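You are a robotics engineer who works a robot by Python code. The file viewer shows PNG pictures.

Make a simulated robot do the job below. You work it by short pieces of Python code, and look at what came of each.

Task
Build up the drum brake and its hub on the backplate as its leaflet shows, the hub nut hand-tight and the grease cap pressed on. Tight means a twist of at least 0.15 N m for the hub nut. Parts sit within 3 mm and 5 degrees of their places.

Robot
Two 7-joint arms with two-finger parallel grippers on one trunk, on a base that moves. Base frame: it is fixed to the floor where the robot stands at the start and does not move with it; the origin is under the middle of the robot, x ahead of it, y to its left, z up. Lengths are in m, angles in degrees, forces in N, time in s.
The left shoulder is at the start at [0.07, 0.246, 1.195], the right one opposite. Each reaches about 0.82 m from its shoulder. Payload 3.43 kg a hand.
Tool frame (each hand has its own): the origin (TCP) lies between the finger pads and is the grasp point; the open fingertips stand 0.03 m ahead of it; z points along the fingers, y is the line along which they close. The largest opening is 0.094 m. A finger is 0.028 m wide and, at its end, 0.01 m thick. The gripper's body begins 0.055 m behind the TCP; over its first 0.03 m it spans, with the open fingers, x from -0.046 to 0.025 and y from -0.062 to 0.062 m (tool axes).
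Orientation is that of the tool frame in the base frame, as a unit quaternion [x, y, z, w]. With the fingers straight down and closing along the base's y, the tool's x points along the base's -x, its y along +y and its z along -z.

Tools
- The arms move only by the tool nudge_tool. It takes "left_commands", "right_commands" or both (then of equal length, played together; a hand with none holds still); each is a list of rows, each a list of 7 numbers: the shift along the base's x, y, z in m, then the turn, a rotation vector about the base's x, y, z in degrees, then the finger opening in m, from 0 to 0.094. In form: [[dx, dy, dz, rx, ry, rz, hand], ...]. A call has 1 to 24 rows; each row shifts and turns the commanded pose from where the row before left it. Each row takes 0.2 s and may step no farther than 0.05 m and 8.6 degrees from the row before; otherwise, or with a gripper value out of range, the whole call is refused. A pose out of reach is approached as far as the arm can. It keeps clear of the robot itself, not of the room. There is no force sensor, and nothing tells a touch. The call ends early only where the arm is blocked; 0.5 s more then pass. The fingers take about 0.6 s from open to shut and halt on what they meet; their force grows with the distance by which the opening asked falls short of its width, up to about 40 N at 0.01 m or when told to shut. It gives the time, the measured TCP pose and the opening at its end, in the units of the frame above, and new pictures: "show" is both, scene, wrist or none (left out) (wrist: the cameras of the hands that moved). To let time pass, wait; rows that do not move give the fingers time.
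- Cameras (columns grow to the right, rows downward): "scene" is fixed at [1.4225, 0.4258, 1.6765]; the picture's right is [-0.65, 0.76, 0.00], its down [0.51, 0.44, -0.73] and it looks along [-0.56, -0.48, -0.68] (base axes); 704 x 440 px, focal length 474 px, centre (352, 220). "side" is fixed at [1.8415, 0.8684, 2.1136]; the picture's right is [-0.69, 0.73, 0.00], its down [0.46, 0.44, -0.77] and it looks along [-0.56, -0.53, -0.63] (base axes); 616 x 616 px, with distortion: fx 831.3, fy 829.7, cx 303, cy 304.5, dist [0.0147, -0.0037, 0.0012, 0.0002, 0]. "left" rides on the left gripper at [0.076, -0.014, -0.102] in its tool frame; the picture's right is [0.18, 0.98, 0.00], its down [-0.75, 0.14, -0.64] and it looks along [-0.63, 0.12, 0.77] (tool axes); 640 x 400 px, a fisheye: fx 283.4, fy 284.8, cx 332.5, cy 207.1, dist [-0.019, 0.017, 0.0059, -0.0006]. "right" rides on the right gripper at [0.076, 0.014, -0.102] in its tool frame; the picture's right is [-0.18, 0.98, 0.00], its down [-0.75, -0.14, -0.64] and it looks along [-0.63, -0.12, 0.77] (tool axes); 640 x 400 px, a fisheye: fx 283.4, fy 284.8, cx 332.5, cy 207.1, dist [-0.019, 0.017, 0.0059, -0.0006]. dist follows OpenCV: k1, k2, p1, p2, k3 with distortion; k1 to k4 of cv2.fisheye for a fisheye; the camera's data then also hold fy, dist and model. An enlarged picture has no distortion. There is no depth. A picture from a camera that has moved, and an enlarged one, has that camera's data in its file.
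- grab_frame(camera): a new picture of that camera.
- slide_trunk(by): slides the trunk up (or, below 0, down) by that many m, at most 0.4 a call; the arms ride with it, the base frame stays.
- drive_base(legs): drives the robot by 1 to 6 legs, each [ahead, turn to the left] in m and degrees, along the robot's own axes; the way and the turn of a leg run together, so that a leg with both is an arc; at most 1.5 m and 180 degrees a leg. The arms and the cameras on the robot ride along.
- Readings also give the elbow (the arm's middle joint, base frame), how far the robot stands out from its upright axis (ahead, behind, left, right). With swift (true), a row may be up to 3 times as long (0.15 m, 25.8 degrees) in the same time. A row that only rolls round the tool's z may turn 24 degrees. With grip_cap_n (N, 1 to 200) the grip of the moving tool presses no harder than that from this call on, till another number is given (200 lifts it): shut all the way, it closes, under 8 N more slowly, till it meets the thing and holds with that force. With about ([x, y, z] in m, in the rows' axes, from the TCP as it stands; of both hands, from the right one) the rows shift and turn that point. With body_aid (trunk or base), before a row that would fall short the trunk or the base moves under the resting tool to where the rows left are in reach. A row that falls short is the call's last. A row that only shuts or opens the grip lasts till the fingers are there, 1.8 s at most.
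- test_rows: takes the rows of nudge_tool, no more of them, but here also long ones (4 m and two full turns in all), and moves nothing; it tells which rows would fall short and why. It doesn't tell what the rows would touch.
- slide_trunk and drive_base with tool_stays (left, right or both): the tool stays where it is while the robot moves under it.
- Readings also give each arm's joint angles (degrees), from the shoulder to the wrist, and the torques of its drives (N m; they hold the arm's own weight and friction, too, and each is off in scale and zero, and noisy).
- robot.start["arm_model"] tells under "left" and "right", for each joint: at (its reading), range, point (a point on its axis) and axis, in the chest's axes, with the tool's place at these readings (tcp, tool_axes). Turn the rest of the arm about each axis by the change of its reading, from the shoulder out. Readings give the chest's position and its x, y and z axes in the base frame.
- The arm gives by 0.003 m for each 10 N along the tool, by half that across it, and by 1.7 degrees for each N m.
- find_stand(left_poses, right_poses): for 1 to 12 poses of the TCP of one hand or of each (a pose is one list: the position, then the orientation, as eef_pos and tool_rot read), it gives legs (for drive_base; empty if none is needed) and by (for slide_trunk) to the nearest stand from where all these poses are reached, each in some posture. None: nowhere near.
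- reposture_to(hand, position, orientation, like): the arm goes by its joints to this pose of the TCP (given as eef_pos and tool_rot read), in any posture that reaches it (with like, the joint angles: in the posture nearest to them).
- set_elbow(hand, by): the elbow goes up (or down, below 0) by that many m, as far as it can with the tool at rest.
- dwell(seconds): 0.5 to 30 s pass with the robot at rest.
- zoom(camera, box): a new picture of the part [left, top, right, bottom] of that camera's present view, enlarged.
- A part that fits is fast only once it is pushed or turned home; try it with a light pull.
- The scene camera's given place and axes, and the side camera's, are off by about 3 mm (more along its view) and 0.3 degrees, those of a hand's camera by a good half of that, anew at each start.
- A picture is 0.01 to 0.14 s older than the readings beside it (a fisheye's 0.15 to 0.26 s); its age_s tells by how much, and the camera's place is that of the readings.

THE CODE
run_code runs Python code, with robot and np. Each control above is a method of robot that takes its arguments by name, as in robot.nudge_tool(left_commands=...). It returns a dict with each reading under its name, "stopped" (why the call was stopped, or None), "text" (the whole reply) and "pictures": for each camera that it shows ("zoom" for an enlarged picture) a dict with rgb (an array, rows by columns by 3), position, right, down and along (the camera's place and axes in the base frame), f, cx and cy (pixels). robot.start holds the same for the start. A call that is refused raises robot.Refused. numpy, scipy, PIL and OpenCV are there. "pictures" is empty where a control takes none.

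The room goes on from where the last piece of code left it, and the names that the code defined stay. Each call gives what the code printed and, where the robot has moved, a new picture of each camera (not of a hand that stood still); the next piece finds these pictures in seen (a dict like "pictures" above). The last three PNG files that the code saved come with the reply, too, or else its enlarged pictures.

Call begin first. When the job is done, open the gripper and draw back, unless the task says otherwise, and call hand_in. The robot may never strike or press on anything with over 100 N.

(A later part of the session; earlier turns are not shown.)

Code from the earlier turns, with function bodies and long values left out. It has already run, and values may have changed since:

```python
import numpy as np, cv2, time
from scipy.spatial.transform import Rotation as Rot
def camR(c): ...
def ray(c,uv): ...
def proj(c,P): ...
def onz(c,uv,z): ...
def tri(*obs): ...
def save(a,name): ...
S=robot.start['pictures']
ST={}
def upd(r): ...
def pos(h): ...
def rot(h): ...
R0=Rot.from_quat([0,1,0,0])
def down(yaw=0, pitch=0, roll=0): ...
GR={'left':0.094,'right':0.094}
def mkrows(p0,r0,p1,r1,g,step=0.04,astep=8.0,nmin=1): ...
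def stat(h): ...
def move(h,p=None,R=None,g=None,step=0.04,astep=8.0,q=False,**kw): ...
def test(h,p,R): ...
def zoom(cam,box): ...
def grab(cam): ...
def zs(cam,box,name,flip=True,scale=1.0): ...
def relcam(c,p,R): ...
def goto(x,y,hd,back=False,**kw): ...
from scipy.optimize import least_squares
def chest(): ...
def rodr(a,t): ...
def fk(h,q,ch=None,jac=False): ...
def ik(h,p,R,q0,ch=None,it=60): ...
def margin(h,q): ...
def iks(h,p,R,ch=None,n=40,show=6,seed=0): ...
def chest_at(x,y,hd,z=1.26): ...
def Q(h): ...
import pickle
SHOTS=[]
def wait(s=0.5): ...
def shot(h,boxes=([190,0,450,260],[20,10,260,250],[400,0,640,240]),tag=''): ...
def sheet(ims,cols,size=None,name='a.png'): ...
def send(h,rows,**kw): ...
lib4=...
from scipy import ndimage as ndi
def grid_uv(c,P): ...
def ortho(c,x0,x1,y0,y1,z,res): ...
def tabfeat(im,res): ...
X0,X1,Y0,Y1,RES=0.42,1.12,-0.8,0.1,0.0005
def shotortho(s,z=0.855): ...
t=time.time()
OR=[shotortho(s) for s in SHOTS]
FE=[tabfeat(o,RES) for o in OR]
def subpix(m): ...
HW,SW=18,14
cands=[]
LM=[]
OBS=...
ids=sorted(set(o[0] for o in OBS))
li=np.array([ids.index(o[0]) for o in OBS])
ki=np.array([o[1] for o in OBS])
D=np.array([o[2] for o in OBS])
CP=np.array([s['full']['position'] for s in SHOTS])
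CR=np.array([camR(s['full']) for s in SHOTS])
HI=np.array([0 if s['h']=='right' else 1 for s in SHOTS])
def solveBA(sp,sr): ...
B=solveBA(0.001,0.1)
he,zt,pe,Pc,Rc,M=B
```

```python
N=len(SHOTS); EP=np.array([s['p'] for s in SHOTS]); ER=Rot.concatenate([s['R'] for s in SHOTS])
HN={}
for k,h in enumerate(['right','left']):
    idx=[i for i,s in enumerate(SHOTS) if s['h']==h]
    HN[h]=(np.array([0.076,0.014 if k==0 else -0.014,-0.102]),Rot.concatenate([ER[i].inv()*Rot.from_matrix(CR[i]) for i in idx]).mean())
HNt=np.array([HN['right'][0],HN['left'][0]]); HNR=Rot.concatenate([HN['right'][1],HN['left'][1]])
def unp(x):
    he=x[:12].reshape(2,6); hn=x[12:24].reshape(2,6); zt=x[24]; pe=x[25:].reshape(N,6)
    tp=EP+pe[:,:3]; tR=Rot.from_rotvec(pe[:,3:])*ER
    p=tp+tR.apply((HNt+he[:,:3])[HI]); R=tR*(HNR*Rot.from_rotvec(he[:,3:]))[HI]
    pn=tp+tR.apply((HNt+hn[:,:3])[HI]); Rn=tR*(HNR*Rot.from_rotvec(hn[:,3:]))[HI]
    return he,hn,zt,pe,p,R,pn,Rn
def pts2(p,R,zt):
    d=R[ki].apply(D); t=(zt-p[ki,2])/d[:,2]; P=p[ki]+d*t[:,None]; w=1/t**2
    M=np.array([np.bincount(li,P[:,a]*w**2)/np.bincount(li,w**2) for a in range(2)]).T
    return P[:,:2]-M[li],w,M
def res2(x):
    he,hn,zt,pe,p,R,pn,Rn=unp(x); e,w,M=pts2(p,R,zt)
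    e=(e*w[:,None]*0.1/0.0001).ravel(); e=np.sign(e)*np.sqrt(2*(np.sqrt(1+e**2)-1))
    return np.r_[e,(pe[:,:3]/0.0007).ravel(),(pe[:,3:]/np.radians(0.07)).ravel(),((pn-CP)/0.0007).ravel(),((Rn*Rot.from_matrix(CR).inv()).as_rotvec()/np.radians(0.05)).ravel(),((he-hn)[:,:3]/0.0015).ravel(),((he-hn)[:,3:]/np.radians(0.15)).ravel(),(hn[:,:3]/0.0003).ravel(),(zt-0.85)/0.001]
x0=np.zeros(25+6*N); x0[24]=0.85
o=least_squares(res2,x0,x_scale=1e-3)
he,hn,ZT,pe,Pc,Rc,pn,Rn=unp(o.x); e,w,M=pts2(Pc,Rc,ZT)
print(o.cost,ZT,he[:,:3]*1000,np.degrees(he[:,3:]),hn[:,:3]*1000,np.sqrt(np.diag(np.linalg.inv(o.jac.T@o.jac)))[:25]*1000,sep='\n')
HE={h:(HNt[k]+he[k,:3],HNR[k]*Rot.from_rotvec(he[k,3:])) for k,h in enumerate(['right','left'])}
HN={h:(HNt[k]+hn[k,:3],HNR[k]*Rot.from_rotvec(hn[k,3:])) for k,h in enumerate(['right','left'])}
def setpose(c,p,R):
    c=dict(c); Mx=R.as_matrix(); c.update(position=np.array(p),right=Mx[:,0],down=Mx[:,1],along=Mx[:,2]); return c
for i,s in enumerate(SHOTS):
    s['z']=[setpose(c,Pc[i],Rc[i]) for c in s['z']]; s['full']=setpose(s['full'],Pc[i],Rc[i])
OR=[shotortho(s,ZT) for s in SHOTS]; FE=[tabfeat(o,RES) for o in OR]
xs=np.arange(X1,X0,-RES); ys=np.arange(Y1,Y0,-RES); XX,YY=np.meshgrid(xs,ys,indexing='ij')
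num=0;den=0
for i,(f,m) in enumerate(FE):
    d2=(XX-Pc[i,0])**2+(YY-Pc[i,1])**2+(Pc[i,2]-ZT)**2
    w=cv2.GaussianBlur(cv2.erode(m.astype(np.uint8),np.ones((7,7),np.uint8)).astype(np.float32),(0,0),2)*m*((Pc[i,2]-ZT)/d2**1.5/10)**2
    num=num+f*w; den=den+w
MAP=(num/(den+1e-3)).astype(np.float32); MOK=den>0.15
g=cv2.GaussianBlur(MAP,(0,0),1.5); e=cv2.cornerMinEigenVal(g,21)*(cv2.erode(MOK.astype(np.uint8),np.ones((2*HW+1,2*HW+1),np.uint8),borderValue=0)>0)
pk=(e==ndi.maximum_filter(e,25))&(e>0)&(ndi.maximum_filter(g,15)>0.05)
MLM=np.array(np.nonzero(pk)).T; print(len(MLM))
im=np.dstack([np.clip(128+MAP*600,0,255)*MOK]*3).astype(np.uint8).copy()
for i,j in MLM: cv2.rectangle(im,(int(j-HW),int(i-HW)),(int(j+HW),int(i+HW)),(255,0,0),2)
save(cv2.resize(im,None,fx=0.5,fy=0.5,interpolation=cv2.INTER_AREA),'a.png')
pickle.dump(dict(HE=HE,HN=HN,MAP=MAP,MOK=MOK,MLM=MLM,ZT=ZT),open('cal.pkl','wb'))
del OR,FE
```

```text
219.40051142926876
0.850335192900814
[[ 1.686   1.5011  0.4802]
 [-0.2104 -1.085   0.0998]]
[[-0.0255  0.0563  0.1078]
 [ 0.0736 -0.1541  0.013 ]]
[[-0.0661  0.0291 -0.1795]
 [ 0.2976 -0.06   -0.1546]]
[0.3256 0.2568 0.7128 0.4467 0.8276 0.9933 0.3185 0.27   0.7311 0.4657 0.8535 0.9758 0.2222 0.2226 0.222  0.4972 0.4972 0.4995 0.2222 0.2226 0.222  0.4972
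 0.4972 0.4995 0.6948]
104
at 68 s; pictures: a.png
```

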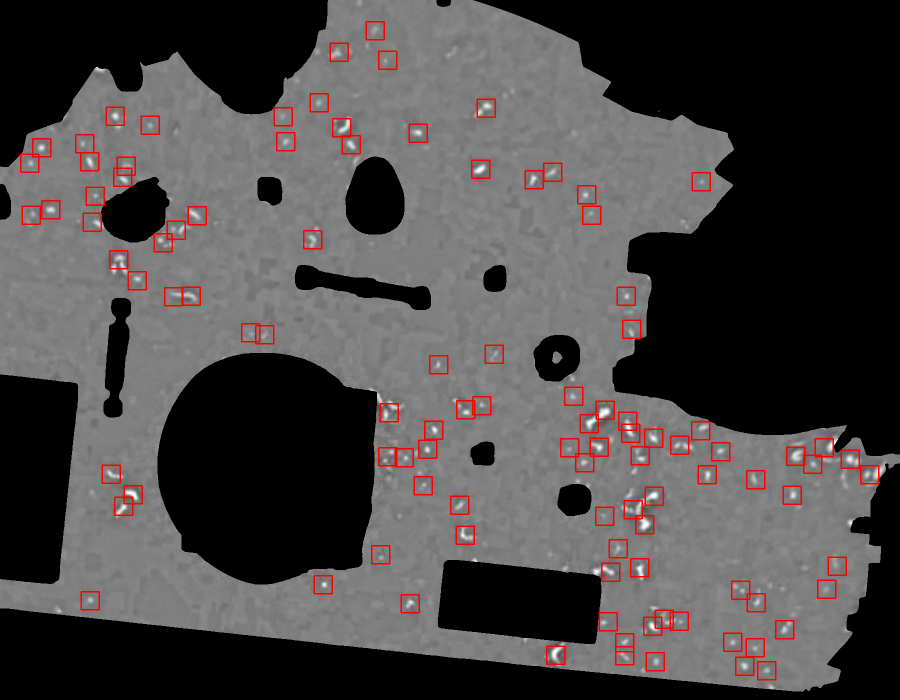

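```python
lib5 = r'''
def fused(h,c):
    # tool pose from the two noisy readings
    R2=Rot.from_matrix(camR(c))*HN[h][1].inv(); R=Rot.concatenate([rot(h),R2]).mean(weights=[1,2.5])
    p2=np.array(c['position'])-R.apply(HN[h][0]); return (pos(h)+p2)/2,R
def cam_of(h,p,R): return p+R.apply(HE[h][0]),R*HE[h][1]
def tool_of(h,cp,cR):
    R=cR*HE[h][1].inv(); return cp-R.apply(HE[h][0]),R
def marks(cs,sw=10):
    ob=[]; a=HW+sw+8; g=np.arange(-a,a+1)*RES
    for i,j in MLM:
        P=np.array([X1-i*RES,Y1-j*RES,ZT]); best=None
        for c in cs:
            v=P-c['position']; d=np.linalg.norm(v)
            if d>0.5 or -v[2]/d<0.3: continue
            uv=grid_uv(c,P+np.array([[1,1,0],[1,-1,0],[-1,1,0],[-1,-1,0.]])*(HW+4)*RES); H,W=c['rgb'].shape[:2]
            if uv.min()<0 or uv[:,0].max()>W-1 or uv[:,1].max()>H-1: continue
            if best is None or c['f']>best['f']: best=c
        if best is None: continue
        c=best; uv=grid_uv(c,np.stack([P[0]-g[:,None]+0*g[None],P[1]-g[None]+0*g[:,None],ZT+0*g[:,None]*g[None]],-1))
        f=cv2.GaussianBlur(cv2.remap(c['rgb'],uv[...,0],uv[...,1],cv2.INTER_LINEAR,borderMode=cv2.BORDER_REPLICATE).astype(np.float32),(0,0),1)+1
        ch=np.log(f[...,0]/f[...,1]); ch=(ch-cv2.GaussianBlur(ch,(0,0),12))[8:-8,8:-8].astype(np.float32)
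        s=subpix(cv2.matchTemplate(ch,MAP[i-HW:i+HW+1,j-HW:j+HW+1],cv2.TM_CCOEFF_NORMED))
        if s and s[2]>0.72:
            Pq=P-np.array([s[0]-sw,s[1]-sw,0])*RES; d=camR(c).T@(Pq-c['position']); ob.append((P,d/np.linalg.norm(d)))
    return ob
WB=([190,0,450,260],[20,10,260,250],[400,0,640,240])
def look(h,boxes=WB,w=0.5,q=False,vis=True):
    if w: wait(w)
    full=grab(h); tp,tR=fused(h,full); cp,cR=cam_of(h,tp,tR)
    zs_=[setpose(zoom(h,b),cp,cR) for b in boxes] if vis else []; ob=marks(zs_); sd=np.ones(6)*0.0005; rm=0; x=np.zeros(6)
    if len(ob)>=2:
        P=np.array([o[0] for o in ob]); Dd=np.array([o[1] for o in ob])
        def res(x):
            d=(Rot.from_rotvec(x[3:])*cR).apply(Dd); v=P-cp-x[:3]; v/=np.linalg.norm(v,axis=1)[:,None]
            e=np.cross(d,v).ravel()/0.0004; e=np.sign(e)*np.sqrt(2*np.log1p(e**2/2))
            return np.r_[e,x[:3]/0.001,x[3:]/np.radians(0.07)]
        def res0(x):
            d=(Rot.from_rotvec(x[3:])*cR).apply(Dd); v=P-cp-x[:3]; v/=np.linalg.norm(v,axis=1)[:,None]
            e=np.cross(d,v).ravel()/0.0004; e=np.sign(e)*np.sqrt(2*(np.sqrt(1+e**2)-1))
            return np.r_[e,x[:3]/0.001,x[3:]/np.radians(0.07)]
        o=least_squares(res0,np.zeros(6),x_scale=1e-3); o=least_squares(res,o.x,x_scale=1e-3); x=o.x
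        sd=np.sqrt(np.diag(np.linalg.inv(o.jac.T@o.jac))); rm=np.median(np.abs(o.fun[:-6]))
        cp=cp+x[:3]; cR=Rot.from_rotvec(x[3:])*cR
    p,R=tool_of(h,cp,cR)
    s=dict(h=h,cp=cp,cR=cR,p=p,R=R,full=setpose(full,cp,cR),z=[setpose(c,cp,cR) for c in zs_],n=len(ob),g=ST[h+'_grip_width'])
    if not q: print('look',h,'n',len(ob),'tcp',p,'ypr',ypr(R),'corr',(x[:3]*1000).round(2),'sd',(sd[:3]*1000).round(2),'res %.2f'%rm,'g',s['g'])
    return s
def ypr(R):
    e=(R*R0.inv()).as_euler('ZYX',degrees=True); return np.array([e[0],-e[1],e[2]]).round(2)
def lz(s,P,rad):
    # enlarged picture round the world point P, with the located pose
    uv=proj(s['full'],P); r=max(20,283*rad/np.linalg.norm(np.array(P)-s['cp']))
    r=min(r,199); u=np.clip(uv[0],r,640-r); v=np.clip(uv[1],r,400-r)
    c=setpose(zoom(s['h'],[u-r,v-r,u+r,v+r]),s['cp'],s['cR']); s['z'].append(c); return c
def circ(c,r,n=48,a0=0,a1=360,R=None):
    t=np.radians(np.linspace(a0,a1,n)); P=np.c_[r*np.cos(t),r*np.sin(t),0*t]
    if R is not None: P=R.apply(P)
    return P+np.array(c,float)
def seg(a,b,n=12,m=0.1): return np.array(a,float)+np.linspace(m,1-m,n)[:,None]*(np.array(b,float)-np.array(a,float))
def sil(c,a,b,r,n=12,m=0.1):
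    a=np.array(a,float); b=np.array(b,float); ax=(b-a)/np.linalg.norm(b-a); v=c['position']-a; v=v-ax*(v@ax); d=np.linalg.norm(v); v/=d; u=np.cross(ax,v)
    k=r/d; return [seg(a+r*(v*k+sg*u*np.sqrt(1-k*k)),b+r*(v*k+sg*u*np.sqrt(1-k*k)),n,m) for sg in (1,-1)]
def arc(c,ctr,r,near=True,half=80,n=24):
    v=c['position']-np.array(ctr); a=np.degrees(np.arctan2(v[1],v[0]))+(0 if near else 180); return circ(ctr,r,n,a-half,a+half)
def pj(c,P):
    if c.get('model'): return np.atleast_2d(proj(c,P))
    q=(P-c['position'])@np.array([c['right'],c['down'],c['along']]).T; z=np.maximum(q[:,2],1e-3)
    return np.c_[q[:,0]/z*c['f']+c['cx'],q[:,1]/z*c['f']+c['cy']]
def edges(c,curves,win,thr=3.0):
    if 'sm' not in c: c['sm']=cv2.GaussianBlur(np.sqrt(c['rgb'].astype(np.float32))*16,(0,0),0.7)
    uvs=[pj(c,P) for P in curves]; T=np.vstack([np.gradient(u,axis=0) for u in uvs]); uv=np.vstack(uvs)
    T/=np.linalg.norm(T,axis=1)[:,None]+1e-9; n=np.c_[-T[:,1],T[:,0]]
    s=np.arange(-win-1,win+1.01,0.5); pr=0
    for k in (-1.5,0,1.5):
        pts=(uv[:,None]+n[:,None]*s[None,:,None]+k*T[:,None]).astype(np.float32)
        pr=pr+cv2.remap(c['sm'],pts[...,0],pts[...,1],cv2.INTER_CUBIC,borderMode=cv2.BORDER_REPLICATE)/3
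    g=np.linalg.norm(pr[:,2:]-pr[:,:-2],axis=2)/np.sqrt(3); s=s[1:-1]
    lm=(g[:,1:-1]>=g[:,2:])&(g[:,1:-1]>=g[:,:-2])
    k=np.argmax(g[:,1:-1]*lm*np.exp(-0.5*(s[1:-1]/win)**2),axis=1)+1; ar=np.arange(len(g))
    a,b,d=g[ar,k-1],g[ar,k],g[ar,k+1]; off=s[k]+0.5*np.clip(0.5*(a-d)/(a-2*b+d-1e-9),-1,1)
    H,W=c['rgb'].shape[:2]; ok=(b>thr)&lm[ar,k-1]&(uv.min(1)>win)&(uv[:,0]<W-win)&(uv[:,1]<H-win)
    if 'mask' in c: ok&=c['mask'][np.clip(uv[:,1].astype(int),0,H-1),np.clip(uv[:,0].astype(int),0,W-1)]
    return uv+n*off[:,None],n,ok
def fit(model,x0,views,wins=(12,6,3,2),prior=None,thr=3.0,q=False):
    x=np.array(x0,float); xi=x.copy(); pr=np.full(len(x),1.0) if prior is None else np.array(prior,float)
    for win in wins:
        E=[edges(c,model(x,c),win,thr) for c in views]
        def res(y):
            e=np.concatenate([np.sum((pj(c,np.vstack(model(y,c)))-t)*n,1)[ok] for c,(t,n,ok) in zip(views,E)])/max(0.5,win/4)
            return np.r_[np.sign(e)*np.sqrt(2*np.log1p(e**2/2))*min(1,0.5/max(0.5,win/4))**0,(y-xi)/pr]
        o=least_squares(res,x,x_scale=np.minimum(pr,1e-3)); x=o.x
    e=o.fun[:-len(x)]*max(0.5,wins[-1]/4); sd=np.sqrt(np.diag(np.linalg.pinv(o.jac.T@o.jac)))
    if not q: print('fit',np.round(x,5).tolist(),'sd',(sd*1000).round(2),'n',len(e),'/',sum(len(t[2]) for t in E),'med px %.2f'%np.median(np.abs(e)))
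    return x
def over(c,curves,size=480,pad=25,col=(0,255,255),dots=True):
    uv=[pj(c,np.atleast_2d(P)) for P in curves]; A=np.vstack(uv); H,W=c['rgb'].shape[:2]
    lo=np.clip(A.min(0),0,[W,H]); hi=np.clip(A.max(0),0,[W,H]); m=(lo+hi)/2; r=max(hi-lo)/2+pad; k=size/(2*r)
    Mx=np.array([[k,0,-(m[0]-r)*k],[0,k,-(m[1]-r)*k]]); im=cv2.warpAffine(c['rgb'],Mx,(size,size),flags=cv2.INTER_CUBIC)
    for u in uv:
        for p in u@Mx[:,:2].T+Mx[:,2]:
            if np.abs(p).max()<5000: cv2.circle(im,(int(p[0]*16),int(p[1]*16)),14,col,-1,cv2.LINE_AA,4)
    return im
def show(model,x,views,name='a.png',cols=3,size=420,**kw): sheet([over(c,model(x,c),size,**kw) for c in views],min(cols,len(views)),None,name)
def sees(P,shots,mx=0.5):
    out=[]
    for s in shots:
        best=None
        for c in s['z']:
            uv=pj(c,np.atleast_2d(P))[0]; H,W=c['rgb'].shape[:2]; u=proj(s['full'],P)
            if 15<uv[0]<W-15 and 15<uv[1]<H-15 and np.linalg.norm(P-c['position'])<mx and (best is None or c['f']>best['f']): best=c
        if best is not None: out.append(best)
    return out
'''
open('lib5.py','w').write(lib5); exec(lib5)
s=look('left')
rim=lambda x,c:[circ(x[:3],x[3],90)]
V=[c for sh in SHOTS for c in sh['z']]
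V0=[SHOTS[i]['z'][0] for i in (5,6,8,9,10,11,13,14,16)]
x=fit(rim,[0.645,-0.185,0.89,0.11],V0,wins=(25,15,8,4,2))
show(rim,x,V0,size=330)
```

```text
look left n 17 tcp [ 0.6599 -0.1989  1.1407] ypr [-96.29  14.85   0.11] corr [ 0.02 -0.56 -0.27] sd [0.32 0.36 0.18] res 0.17 g 0.0939
fit [0.6492, -0.18006, 0.89981, 0.11427] sd [0.02 0.02 0.06 0.02] n 652 / 810 med px 0.11
at 69 s; pictures: scene, side, a.png
```

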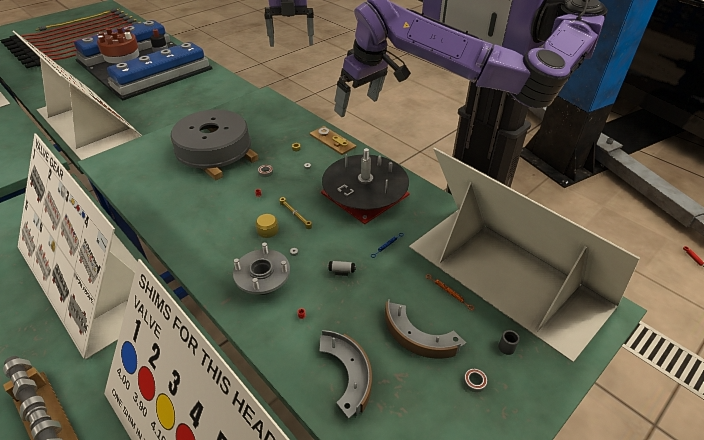

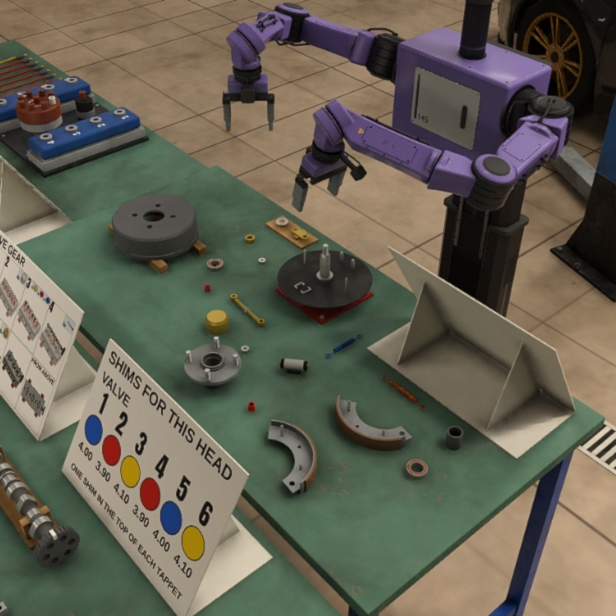

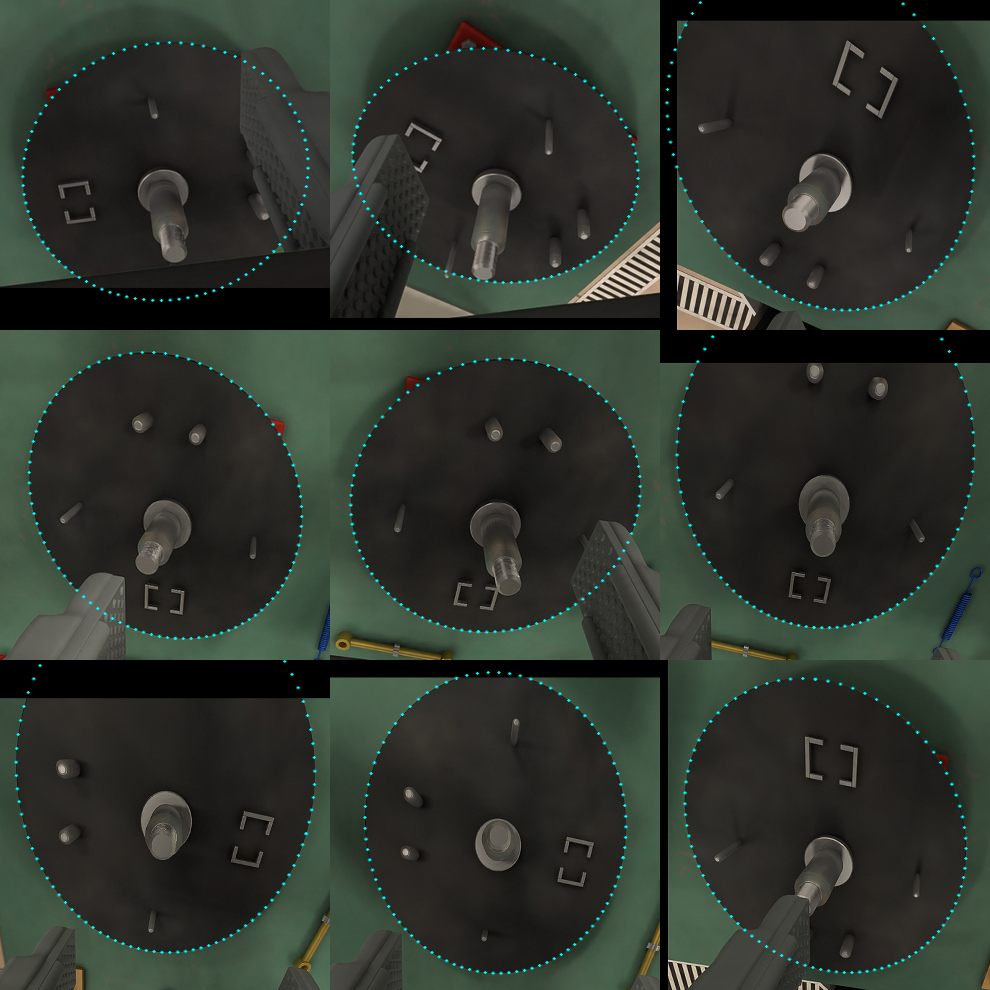

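```python
lib6 = r'''
CMD={}
def sync(h,s=None):
    if s is None: CMD[h]=fused(h,grab(h))
    else: CMD[h]=(s['p'].copy(),s['R'])
def send(h,rows,**kw):
    r=None
    for i in range(0,len(rows),24):
        r=upd(robot.nudge_tool(**{h+'_commands':rows[i:i+24]},**kw))
        p,R=CMD[h]
        for w in rows[i:i+24]: p=p+np.array(w[:3]); R=Rot.from_rotvec(w[3:6],degrees=True)*R
        CMD[h]=(p,R); GR[h]=rows[i:i+24][-1][6]
        if r['stopped']:
            print('STOPPED',r['stopped'],'| cmd',p,'at',pos(h)); sync(h); raise RuntimeError('stopped')
    return r
def stat(h):
    print(h,'pos',pos(h),'ypr',ypr(rot(h)),'err',((pos(h)-CMD[h][0])*1000).round(1),'g',ST[h+'_grip_width'],'q',np.round(Q(h)).astype(int),'el',np.round(ST[h+'_elbow'],2))
def move(h,p=None,R=None,g=None,step=0.035,astep=8.0,q=False,**kw):
    p0,r0=CMD[h]; p1=p0 if p is None else np.array(p,float); R1=r0 if R is None else R
    r=send(h,mkrows(p0,r0,p1,R1,GR[h] if g is None else g,step,astep),**kw)
    if not q: stat(h)
    return r
def rel(h,d=(0,0,0),rv=(0,0,0),**kw):
    return move(h,CMD[h][0]+np.array(d,float),Rot.from_rotvec(rv,degrees=True)*CMD[h][1],**kw)
def grip(h,g,cap=None,n=1):
    kw={} if cap is None else dict(grip_cap_n=cap)
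    r=send(h,[[0,0,0,0,0,0,float(g)]]*n,**kw); print(h,'grip',ST[h+'_grip_width']); return r
def dev(s):
    p,R=CMD[s['h']]; print('   true-cmd mm',((s['p']-p)*1000).round(2),'deg',(s['R']*R.inv()).as_rotvec(degrees=True).round(2))
'''
open('lib6.py','w').write(lib6); exec(lib6)
sync('left',s); sync('right')
C0=np.array([0.6492,-0.1801,0.900]); YAW=-6.4
def W(u,v,z=0): return C0+Rot.from_euler('z',YAW,degrees=True).apply([u,v,z])
BP=[]
FEAT=[(W(0,0,0.075),0.035),(W(0,0,0.02),0.035),(W(0,0.078,0.02),0.03),(W(0,-0.078,0.02),0.03),(W(-0.07,0,0.015),0.04),(W(0.072,0,0),0.03)]
for p,R in [([0.62,-0.10,1.06],down(-96,10)),([0.655,-0.16,1.08],down(-140,0)),([0.71,-0.20,1.06],down(-186,10)),([0.655,-0.16,1.08],down(-96,0)),([0.58,-0.14,1.06],down(-40,10)),([0.56,-0.185,1.04],down(-6,15))]:
    move('left',p,R); s=look('left'); dev(s); s['f']=[lz(s,P,r) for P,r in FEAT]; BP.append(s)
sheet([c for s in BP[::2] for c in s['f']],6,(230,230))
```

```text
left pos [ 0.6182 -0.1003  1.0587] ypr [-95.95   9.99   0.11] err [-1.8 -0.3 -1.3] g 0.0939 q [  77   38  103  107  -60 -107   10] el [0.49 0.24 1.21]
look left n 26 tcp [ 0.6183 -0.0988  1.0592] ypr [-95.84  10.12   0.06] corr [0.26 0.51 0.8 ] sd [0.18 0.17 0.17] res 0.28 g 0.0939
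   true-cmd mm [-1.7   1.19 -0.82] deg [-0.13 -0.05  0.17]
left pos [ 0.6555 -0.1587  1.0819] ypr [-139.76   -0.07    0.15] err [0.5 1.3 1.9] g 0.0939 q [  81   18  103   87  -56 -124  -25] el [0.52 0.15 1.22]
look left n 25 tcp [ 0.6553 -0.1588  1.0811] ypr [-139.64    0.01    0.06] corr [ 0.39 -0.16  0.14] sd [0.17 0.2  0.1 ] res 0.29 g 0.0939
   true-cmd mm [0.32 1.24 1.07] deg [-0.06 -0.03  0.36]
left pos [ 0.7106 -0.2023  1.0623] ypr [173.99  10.21   0.31] err [ 0.6 -2.3  2.3] g 0.0939 q [  78   -3  113   48  -57 -134  -83] el [0.51 0.04 1.21]
look left n 33 tcp [ 0.7106 -0.2013  1.0624] ypr [174.15  10.     0.24] corr [ 0.29 -0.07  0.02] sd [0.19 0.15 0.1 ] res 0.38 g 0.0939
   true-cmd mm [ 0.63 -1.26  2.36] deg [-0.23  0.02  0.19]
left pos [ 0.655  -0.1602  1.0807] ypr [-95.59  -0.25   0.23] err [ 0.  -0.2  0.7] g 0.0939 q [  87   19   96   87  -54 -117   16] el [0.53 0.15 1.24]
look left n 34 tcp [ 0.654  -0.1602  1.0807] ypr [-95.69  -0.27   0.08] corr [-0.11 -0.45 -0.  ] sd [0.18 0.18 0.12] res 0.24 g 0.0939
   true-cmd mm [-0.98 -0.16  0.67] deg [ 0.26 -0.1   0.31]
left pos [ 0.5783 -0.1401  1.059 ] ypr [-40.05   9.83   0.16] err [-1.7 -0.1 -1. ] g 0.0939 q [ 89  32  88 115 -69 -98  78] el [0.51 0.21 1.26]
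look left n 14 tcp [ 0.5774 -0.1402  1.0588] ypr [-39.93  10.06   0.09] corr [-0.08 -0.13  0.3 ] sd [0.19 0.24 0.17] res 0.40 g 0.0939
   true-cmd mm [-2.57 -0.16 -1.2 ] deg [ 0.03 -0.11  0.08]
left pos [ 0.558  -0.1844  1.0399] ypr [-5.9  15.3  -0.02] err [-2.   0.6 -0.1] g 0.0939 q [ 94  20  80 113 -75 -98 124] el [0.52 0.15 1.28]
look left n 30 tcp [ 0.5581 -0.1841  1.0397] ypr [-5.9  15.31  0.05] corr [ 0.39 -0.2   0.61] sd [0.15 0.14 0.12] res 0.44 g 0.0939
   true-cmd mm [-1.92  0.94 -0.33] deg [ 0.01 -0.32  0.12]
at 83 s; pictures: scene, left, side, a.png
```

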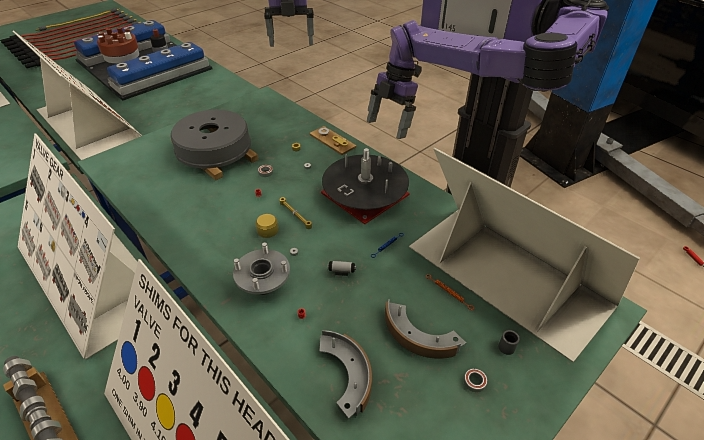

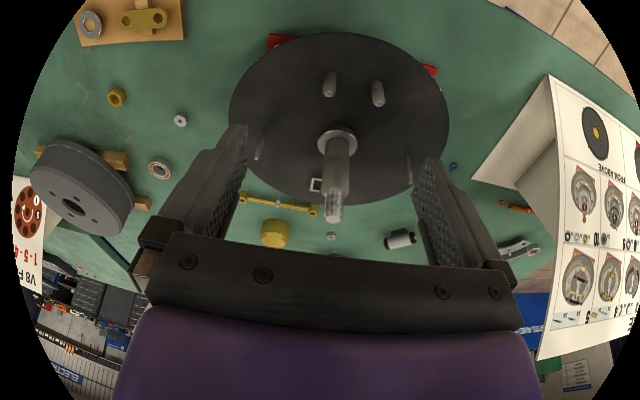

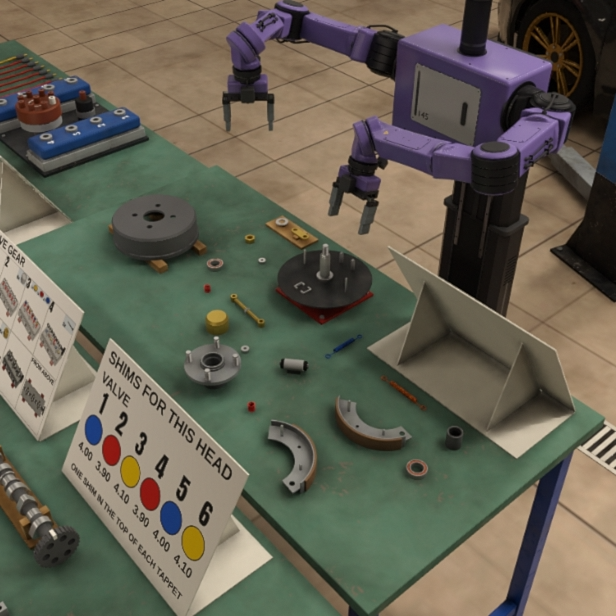

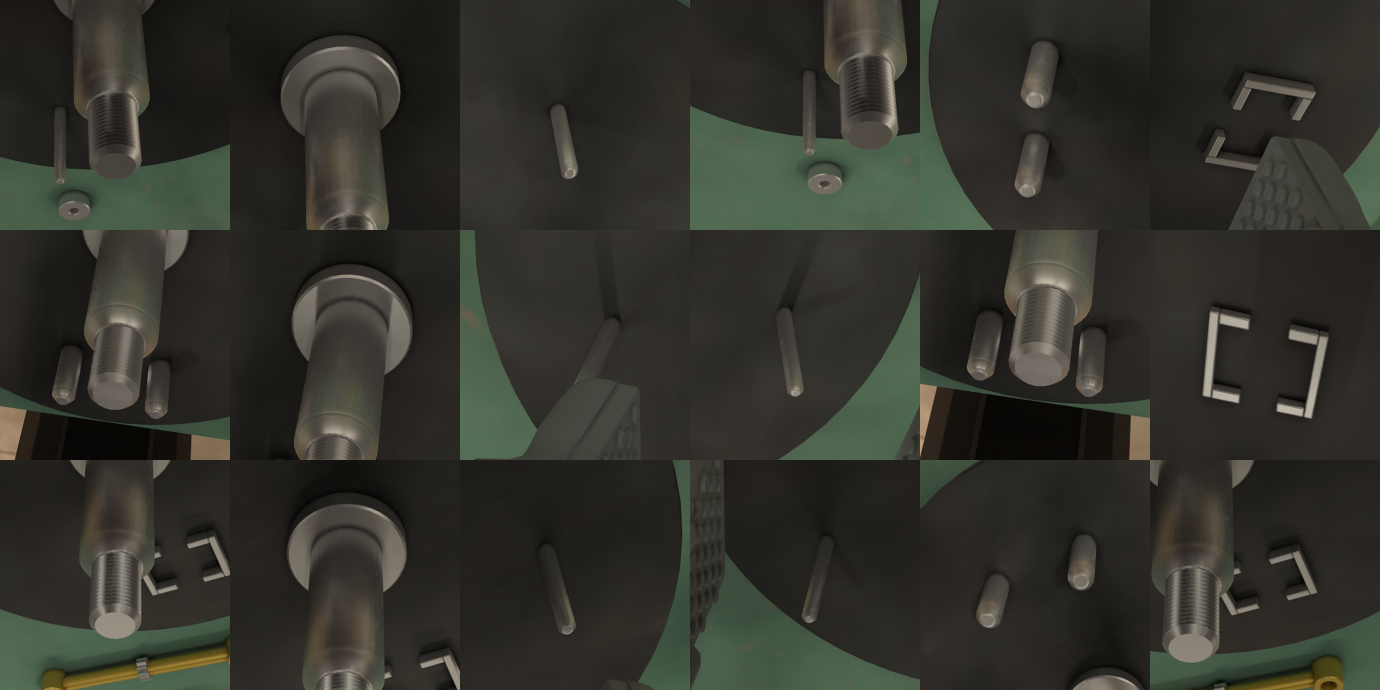

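```python
k=640/230
def tp(row,col,u,v): return (BP[row*2]['f'][col],((u-col*230)*k,(v-row*230)*k))
def loc(P): return Rot.from_euler('z',-YAW,degrees=True).apply(np.array(P)-C0)
G={}
for n,ob in dict(top=[tp(0,0,118,165),tp(1,0,114,397),tp(2,0,115,625)],hL=[tp(0,2,570,173),tp(2,2,567,630)],hR=[tp(0,3,809,152),tp(1,3,796,391),tp(2,3,809,620)],aL=[tp(0,4,1035,100),tp(1,4,981,375),tp(2,4,1082,580)],aR=[tp(0,4,1027,191),tp(1,4,1090,393),tp(2,4,988,620)]).items():
    G[n],e=tri(*ob); print(n,G[n],loc(G[n]),e)
def pinm(x,c): return [circ(x[:3],x[3],20)]+sil(c,[x[0],x[1],0.903],[x[0],x[1],x[2]-0.005],x[4],14)
ims=[]
for n,col,r0,r1 in [('hL',2,0.001,0.0025),('hR',3,0.001,0.0025),('aL',4,0.0025,0.005),('aR',4,0.0025,0.005)]:
    V=[s['f'][col] for s in BP]
    x=fit(pinm,[*G[n],r0,r1],V,wins=(5,3,2),thr=1.2); G[n]=x; print(n,loc(x[:3])); ims+=[over(c,pinm(x,c),220,pad=15) for c in V]
sheet(ims,6)
```

```text
top [ 0.6495 -0.1801  0.9951] [0.0003 0.     0.0951] [0.0008 0.0009 0.0004]
hL [ 0.6573 -0.1063  0.9422] [-0.0002  0.0743  0.0422] [0.0001 0.0001]
hR [ 0.6416 -0.2539  0.942 ] [ 0.0007 -0.0741  0.042 ] [0.0002 0.0002 0.0003]
aL [ 0.5797 -0.1524  0.9304] [-0.0722  0.0197  0.0304] [0.0004 0.0009 0.0009]
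aR [ 0.5754 -0.1923  0.9309] [-0.072  -0.0204  0.0309] [0.0004 0.0009 0.0006]
fit [0.65725, -0.10609, 0.94246, 0.0013, 0.0025] sd [0.01 0.01 0.02 0.01 0.01] n 230 / 288 med px 0.33
hL [-0.0003  0.0744  0.0425]
fit [0.64158, -0.25384, 0.94211, 0.00143, 0.00251] sd [0.01 0.01 0.02 0.01 0.01] n 274 / 288 med px 0.41
hR [ 0.0006 -0.0741  0.0421]
fit [0.57984, -0.15259, 0.93043, 0.00296, 0.00501] sd [0.01 0.01 0.03 0.01 0.01] n 265 / 288 med px 0.37
aL [-0.072   0.0196  0.0304]
fit [0.57561, -0.19236, 0.93133, 0.00274, 0.00501] sd [0.01 0.01 0.02 0.01 0.01] n 279 / 288 med px 0.39
aR [-0.0718 -0.0204  0.0313]
at 83 s; pictures: a.png
```

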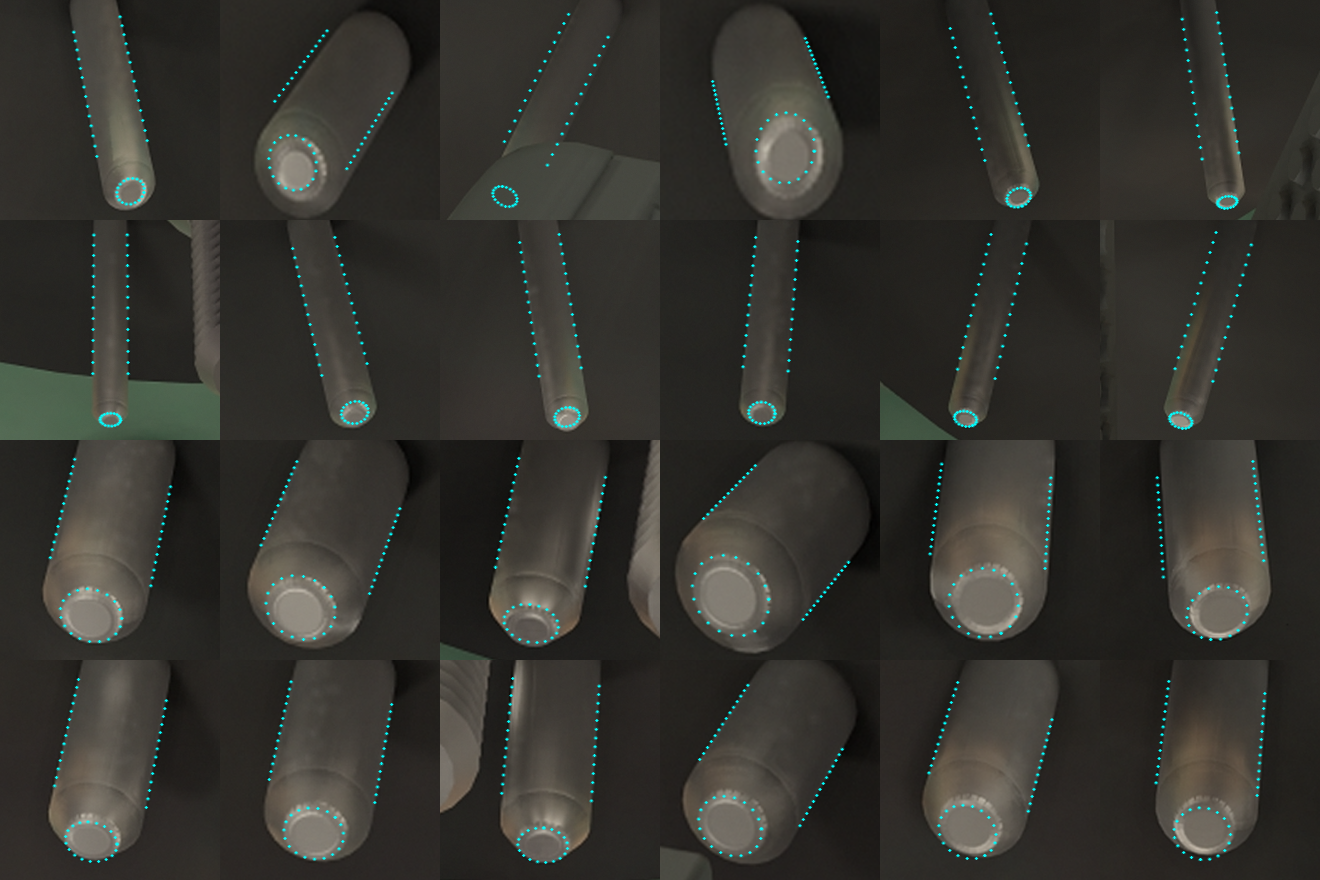

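```python
YAW=-6.05; C0=np.array([0.6494,-0.1800,0.900])
def spm(x,c):
    a=lambda z:[x[0],x[1],z]
    return [circ(a(x[2]),x[3],30)]+sil(c,a(0.980),a(0.991),x[4],8)+sil(c,a(0.915),a(0.965),x[5],14)+[arc(c,a(x[6]),x[7],True,110)]
V=[s['f'][j] for s in BP for j in (0,1)]
x=fit(spm,[0.6494,-0.18,0.9955,0.006,0.008,0.0125,0.908,0.02],V,wins=(12,6,3,2),thr=1.5)
ims=[over(c,spm(x,c)[:3] if i%2==0 else spm(x,c)[5:],330,pad=60) for i,c in enumerate(V[:4])]
V=[s['f'][5] for s in BP]
for c in V[:4]:
    o=ortho(c,0.695,0.745,-0.2125,-0.1625,0.904,0.05/330)[:330,:330]; ims.append(o)
sheet(ims,4)
```

```text
fit [0.64947, -0.17995, 0.99554, 0.0059, 0.00774, 0.01201, 0.90844, 0.02001] sd [0.   0.   0.02 0.01 0.01 0.   0.02 0.01] n 726 / 1176 med px 0.46
at 83 s; pictures: a.png
```

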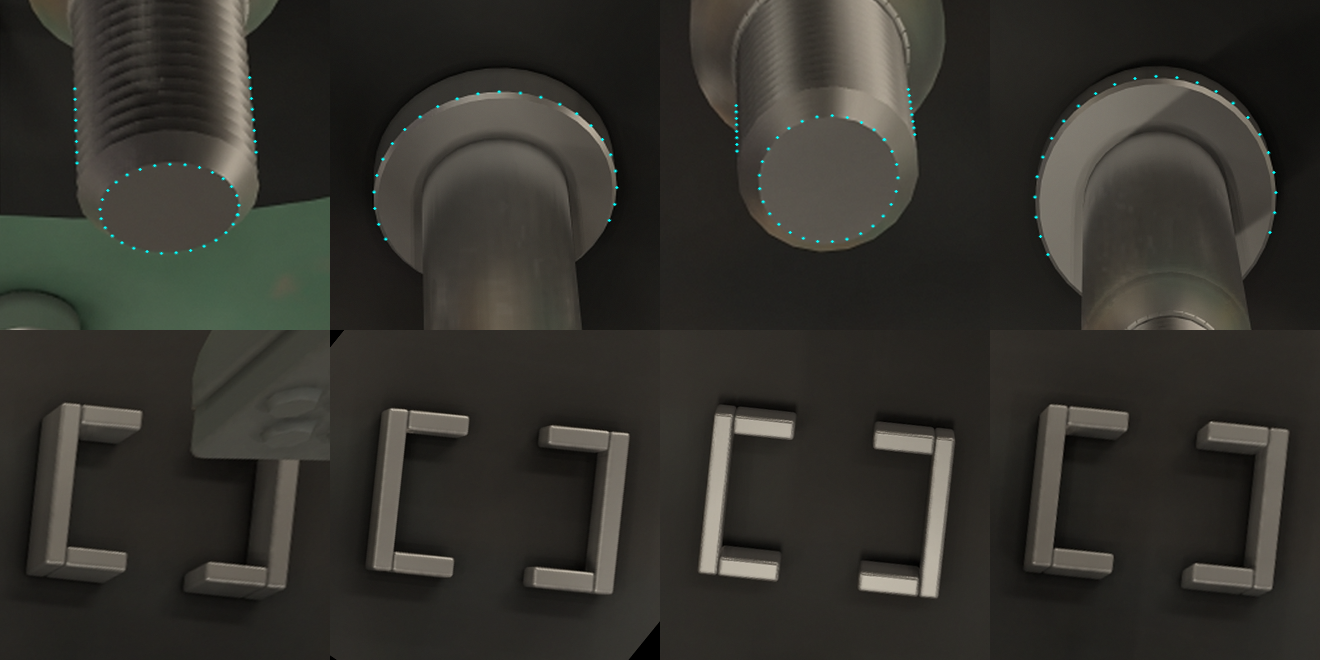

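```python
C0=np.array([0.64945,-0.17997,0.9003])
s=BP[-1]
a,e=tri((s['full'],(537,361)),(S['scene'],(433.5,148))); print('top R',a,e)
print('bottom',onz(s['full'],(549,75),0.85),'rear',onz(s['full'],(473,180),0.85))
print('top L',onz(S['scene'],(639,257),a[2]))
for n,uv,z in [('drum',(209,128),0.93),('hub',(261,268),0.90),('shoeA',(345,370),0.86),('shoeB',(420,330),0.86),('cyl',(342,267),0.87),('bearing big',(475,378),0.862),('spacer',(510,337),0.88),('red2',(301,313),0.86)]:
    print(n,onz(S['scene'],uv,z))
for uv in [(140,258),(290,440),(37,134),(115,232),(12,30),(90,85)]: print('other leaflets top',onz(S['scene'],uv,1.1))
for b in [(0.27,-0.15,-6),(0.3,-0.15,-6),(0.3,-0.15,-30)]:
    print(b)
    for p in [[0.886,-0.068,0.89],[0.9,0.165,0.89],[1.06,0.11,0.89],[1.0,-0.2,0.9]]:
        print(p); iks('left',p,down(-40),chest_at(*b),n=12,show=1)
```

```text
top R [0.681  0.016  1.1159] [0.0043 0.0043]
bottom [0.5429 0.0526 0.85  ] rear [0.7375 0.0324 0.85  ]
top L [0.7289 0.4362 1.1159]
drum [ 0.7856 -0.6793  0.93  ]
hub [ 1.0334 -0.1719  0.9   ]
shoeA [1.0796 0.1122 0.86  ]
shoeB [0.9134 0.1684 0.86  ]
cyl [ 0.8965 -0.0584  0.87  ]
bearing big [0.9345 0.3069 0.862 ]
spacer [0.8242 0.3171 0.88  ]
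red2 [ 1.0417 -0.0442  0.86  ]
other leaflets top [ 1.2495 -0.1856  1.1   ]
other leaflets top [1.292  0.2153 1.1   ]
other leaflets top [ 1.1966 -0.6975  1.1   ]
other leaflets top [ 1.2447 -0.2741  1.1   ]
other leaflets top [ 0.9845 -1.374   1.1   ]
other leaflets top [ 1.0051 -0.8314  1.1   ]
(0.27, -0.15, -6)
[0.886, -0.068, 0.89]
  margin 41 [ 80.  18.  71.  55. -62. -80.  26.] elbow [0.64  0.123 1.205]
[0.9, 0.165, 0.89]
  margin 55 [ 87.  40.  58.  57. -52. -72.  -2.] elbow [0.608 0.231 1.233]
[1.06, 0.11, 0.89]
  no ik
[1.0, -0.2, 0.9]
  no ik
(0.3, -0.15, -6)
[0.886, -0.068, 0.89]
  margin 48 [ 66.  25.  97.  67. -80. -94.  37.] elbow [0.648 0.157 1.154]
[0.9, 0.165, 0.89]
  margin 67 [ 91.  46.  55.  69. -56. -69.   3.] elbow [0.623 0.257 1.246]
[1.06, 0.11, 0.89]
  no ik
[1.0, -0.2, 0.9]
  no ik
(0.3, -0.15, -30)
[0.886, -0.068, 0.89]
  margin 47 [ 90.  65.  60.  97. -74. -71.  43.] elbow [0.728 0.178 1.245]
[0.9, 0.165, 0.89]
  margin 53 [ 85.  93.  64.  91. -71. -71.   8.] elbow [0.631 0.279 1.245]
[1.06, 0.11, 0.89]
  margin 30 [ 84.  25. -42.  32.  71. -74. -39.] elbow [0.763 0.029 1.215]
[1.0, -0.2, 0.9]
  margin 44 [ 83.  29.  67.  46. -53. -79.  28.] elbow [0.761 0.    1.215]
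at 83 s; pictures: none, as the robot has not moved
```

```python
ims=[]
for c in [SHOTS[4]['full'],SHOTS[7]['full'],SHOTS[13]['full'],setpose(grab('scene'),S['scene']['position'],Rot.from_matrix(camR(S['scene'])))]:
    o=ortho(c,-0.15,0.55,-0.5,0.2,0.84,0.002).copy()[:350,:350]
    cv2.circle(o,(int((0.2+0.1327)/0.002),int((0.55-0.1456)/0.002)),3,(0,255,255),-1)
    for r_ in (0.1,0.15): cv2.circle(o,(int((0.2+0.1327)/0.002),int((0.55-0.1456)/0.002)),int(r_/0.002),(0,255,255),1)
    ims.append(o)
sheet(ims,4)
```

```text
at 83 s; pictures: a.png
```

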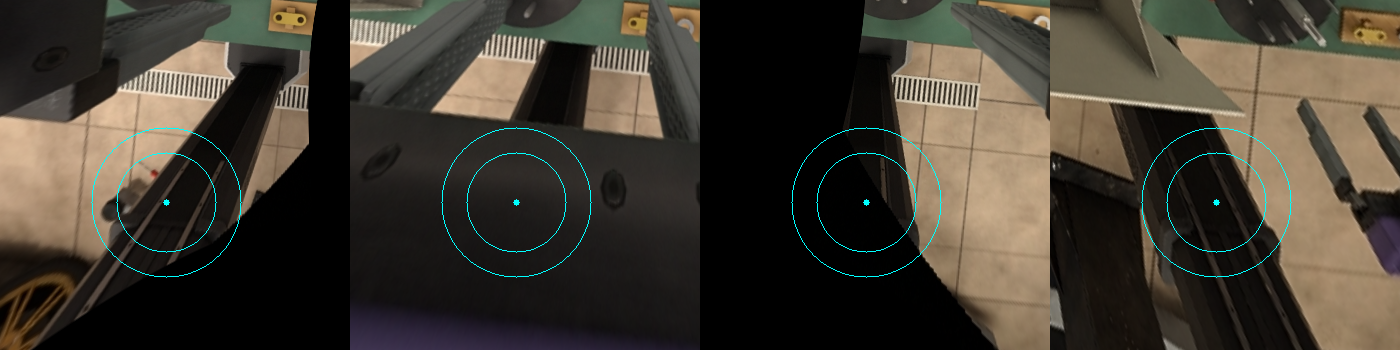

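```python
lib7 = r'''
LT=np.array([[0.681,0.012,1.116],[0.729,0.44,1.116]]); LB=np.array([[0.543,0.045,0.85],[0.591,0.475,0.85]])
_a,_b=np.meshgrid(np.linspace(0,1,30),np.linspace(0,1,15))
LEAF=((LT[0]+_a[...,None]*(LT[1]-LT[0]))*_b[...,None]+(LB[0]+_a[...,None]*(LB[1]-LB[0]))*(1-_b[...,None])).reshape(-1,3)
def dseg(P,a,b):
    t=np.clip((P-a)@(b-a)/((b-a)@(b-a)),0,1); return np.linalg.norm(P-a-t[:,None]*(b-a),axis=1).min()
def clear(h,q=None,ch=None):
    p,R,P=fk(h,Q(h) if q is None else q,ch)
    return np.round([dseg(LEAF,P[1],P[3]),min(dseg(LEAF,P[3],P[5]),dseg(LEAF,P[4],P[5])),dseg(LEAF,P[5],p)],3)
def drive(legs,**kw):
    r=upd(robot.drive_base(legs=[[float(a),float(b)] for a,b in legs],**kw)); print('drive',r['stopped'],ST['robot x, y, heading'],'chest',ST['chest position'])
    for h in CMD: sync(h)
    if r['stopped']: raise RuntimeError('drive stopped')
    return r
def elbow(h,by):
    r=upd(robot.set_elbow(hand=h,by=by)); sync(h); stat(h)
'''
open('lib7.py','w').write(lib7); exec(lib7)
move('left',[0.58,-0.17,1.13],down(-6,0))
drive([[0.14,0]])
print(clear('left'))
move('left',[0.82,-0.10,1.08],down(-6,0)); print(clear('left'))
move('left',[0.86,-0.06,1.0],down(-6,0)); print(clear('left'))
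s=look('left'); c=lz(s,[0.8965,-0.058,0.865],0.05); CY=[s]; save(c,'a.png')
```

```text
left pos [ 0.5787 -0.1693  1.1316] ypr [-5.84  0.23  0.01] err [-1.3  0.7  1.6] g 0.0939 q [ 102   21   87  101  -44 -109  114] el [0.52 0.16 1.32]
drive None [0.2884, -0.1449, -5.1] chest [0.2878, -0.1464, 1.2618]
[0.21  0.206 0.197]
left pos [ 0.8202 -0.1019  1.0815] ypr [-5.96  0.01 -0.11] err [ 0.2 -1.9  1.5] g 0.0939 q [  93   30   87   91  -53 -108   94] el [0.65 0.19 1.28]
[0.171 0.16  0.172]
left pos [ 0.8605 -0.0595  0.9979] ypr [-5.96 -0.11 -0.12] err [ 0.5  0.5 -2.1] g 0.0939 q [  84   32   86   82  -63 -100   81] el [0.65 0.2  1.23]
[0.132 0.106 0.186]
look left n 26 tcp [ 0.8615 -0.0601  0.9997] ypr [-5.88  0.11 -0.06] corr [ 1.05 -0.89  0.95] sd [0.16 0.11 0.11] res 0.36 g 0.0939
at 90 s; pictures: scene, right, left, side, a.png
```

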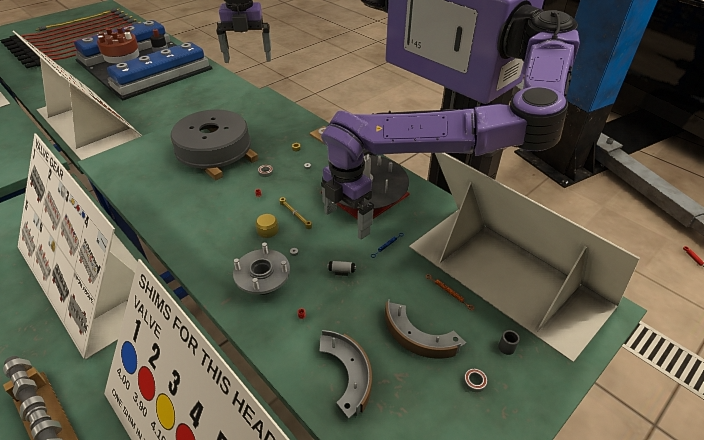

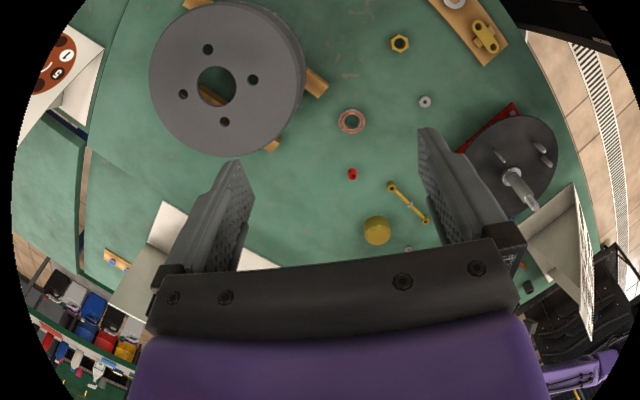

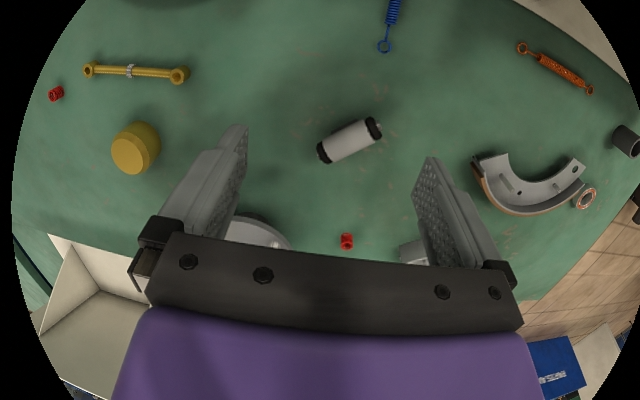

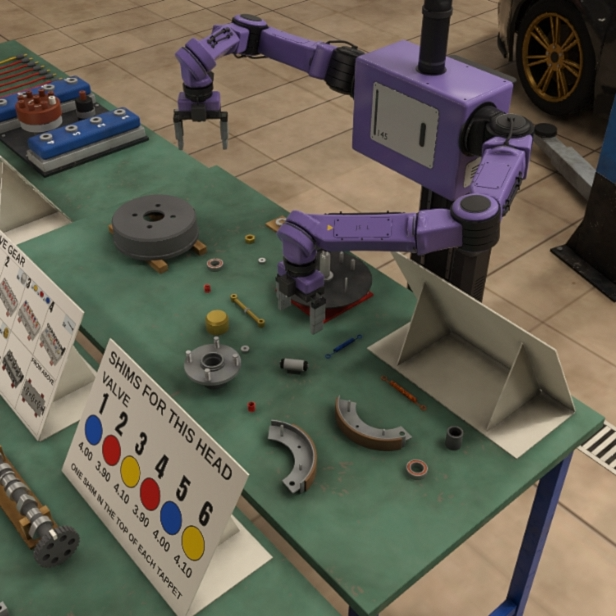

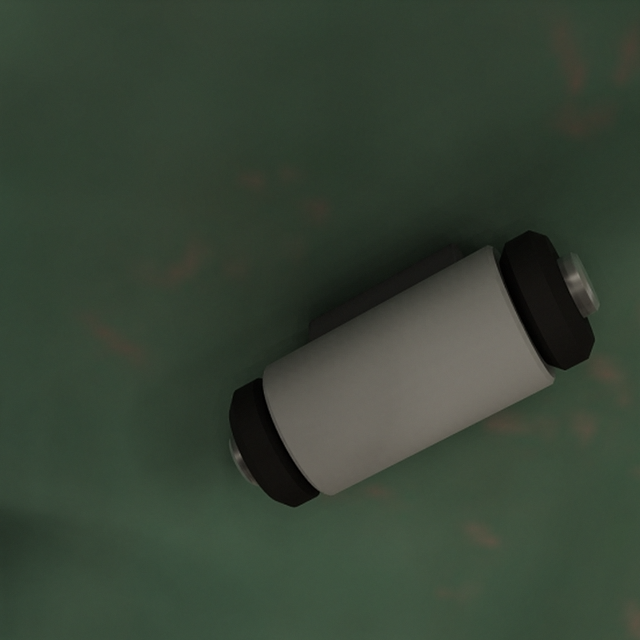

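```python
def planeview(c,o,ex,ey,nx,ny,res):
    a=(np.arange(nx)-nx/2)*res; b=(np.arange(ny)-ny/2)*res
    P=np.array(o)+a[None,:,None]*np.array(ex)+b[:,None,None]*np.array(ey); uv=grid_uv(c,P)
    return cv2.remap(c['rgb'],uv[...,0],uv[...,1],cv2.INTER_LINEAR)
def gridlines(im,res,step=0.01,col=(0,255,255)):
    im=im.copy(); H,W=im.shape[:2]; n=step/res
    for i in range(-40,41):
        for j in range(-40,41):
            cv2.circle(im,(int(round(W/2+i*n)),int(round(H/2+j*n))),2 if (i==0 or j==0) else 1,(255,0,0) if (i==0 and j==0) else col,-1)
    return im
ims=[]
for sg in (-1,1):
    o=s['p']+s['R'].apply([0,sg*s['g']/2,0]); c=lz(s,o,0.055)
    ims.append(gridlines(planeview(c,o,s['R'].apply([1,0,0]),s['R'].apply([0,0,1]),300,500,0.0002),0.0002))
move('left',[0.88,-0.075,0.98],down(-60,0)); s=look('left'); lz(s,[0.9,-0.058,0.865],0.05); CY.append(s)
move('left',[0.87,-0.09,0.98],down(-100,0)); s=look('left'); lz(s,[0.9,-0.058,0.865],0.05); CY.append(s)
ims+=[cv2.resize(CY[1]['z'][-1]['rgb'],(500,500)),cv2.resize(CY[2]['z'][-1]['rgb'],(500,500))]
save(np.hstack(ims),'a.png'); print(clear('left'))
```

```text
left pos [ 0.8809 -0.0742  0.9777] ypr [-60.16   0.06  -0.1 ] err [ 0.9  0.8 -2.3] g 0.0939 q [  78   26   93   73  -68 -102   24] el [0.66 0.17 1.2 ]
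look left n 25 tcp [ 0.882  -0.0748  0.9783] ypr [-60.07  -0.02   0.16] corr [ 1.35 -0.96 -0.09] sd [0.19 0.13 0.1 ] res 0.37 g 0.0939
left pos [ 0.8713 -0.0905  0.9792] ypr [-100.14   -0.16   -0.01] err [ 1.3 -0.5 -0.8] g 0.0939 q [  75   24   97   75  -70 -105  -12] el [0.65 0.17 1.19]
look left n 23 tcp [ 0.8715 -0.0901  0.9792] ypr [-100.13   -0.07    0.03] corr [ 0.44 -0.67  0.28] sd [0.12 0.18 0.06] res 0.26 g 0.0939
[0.095 0.074 0.208]
at 94 s; pictures: scene, left, side, a.png
```

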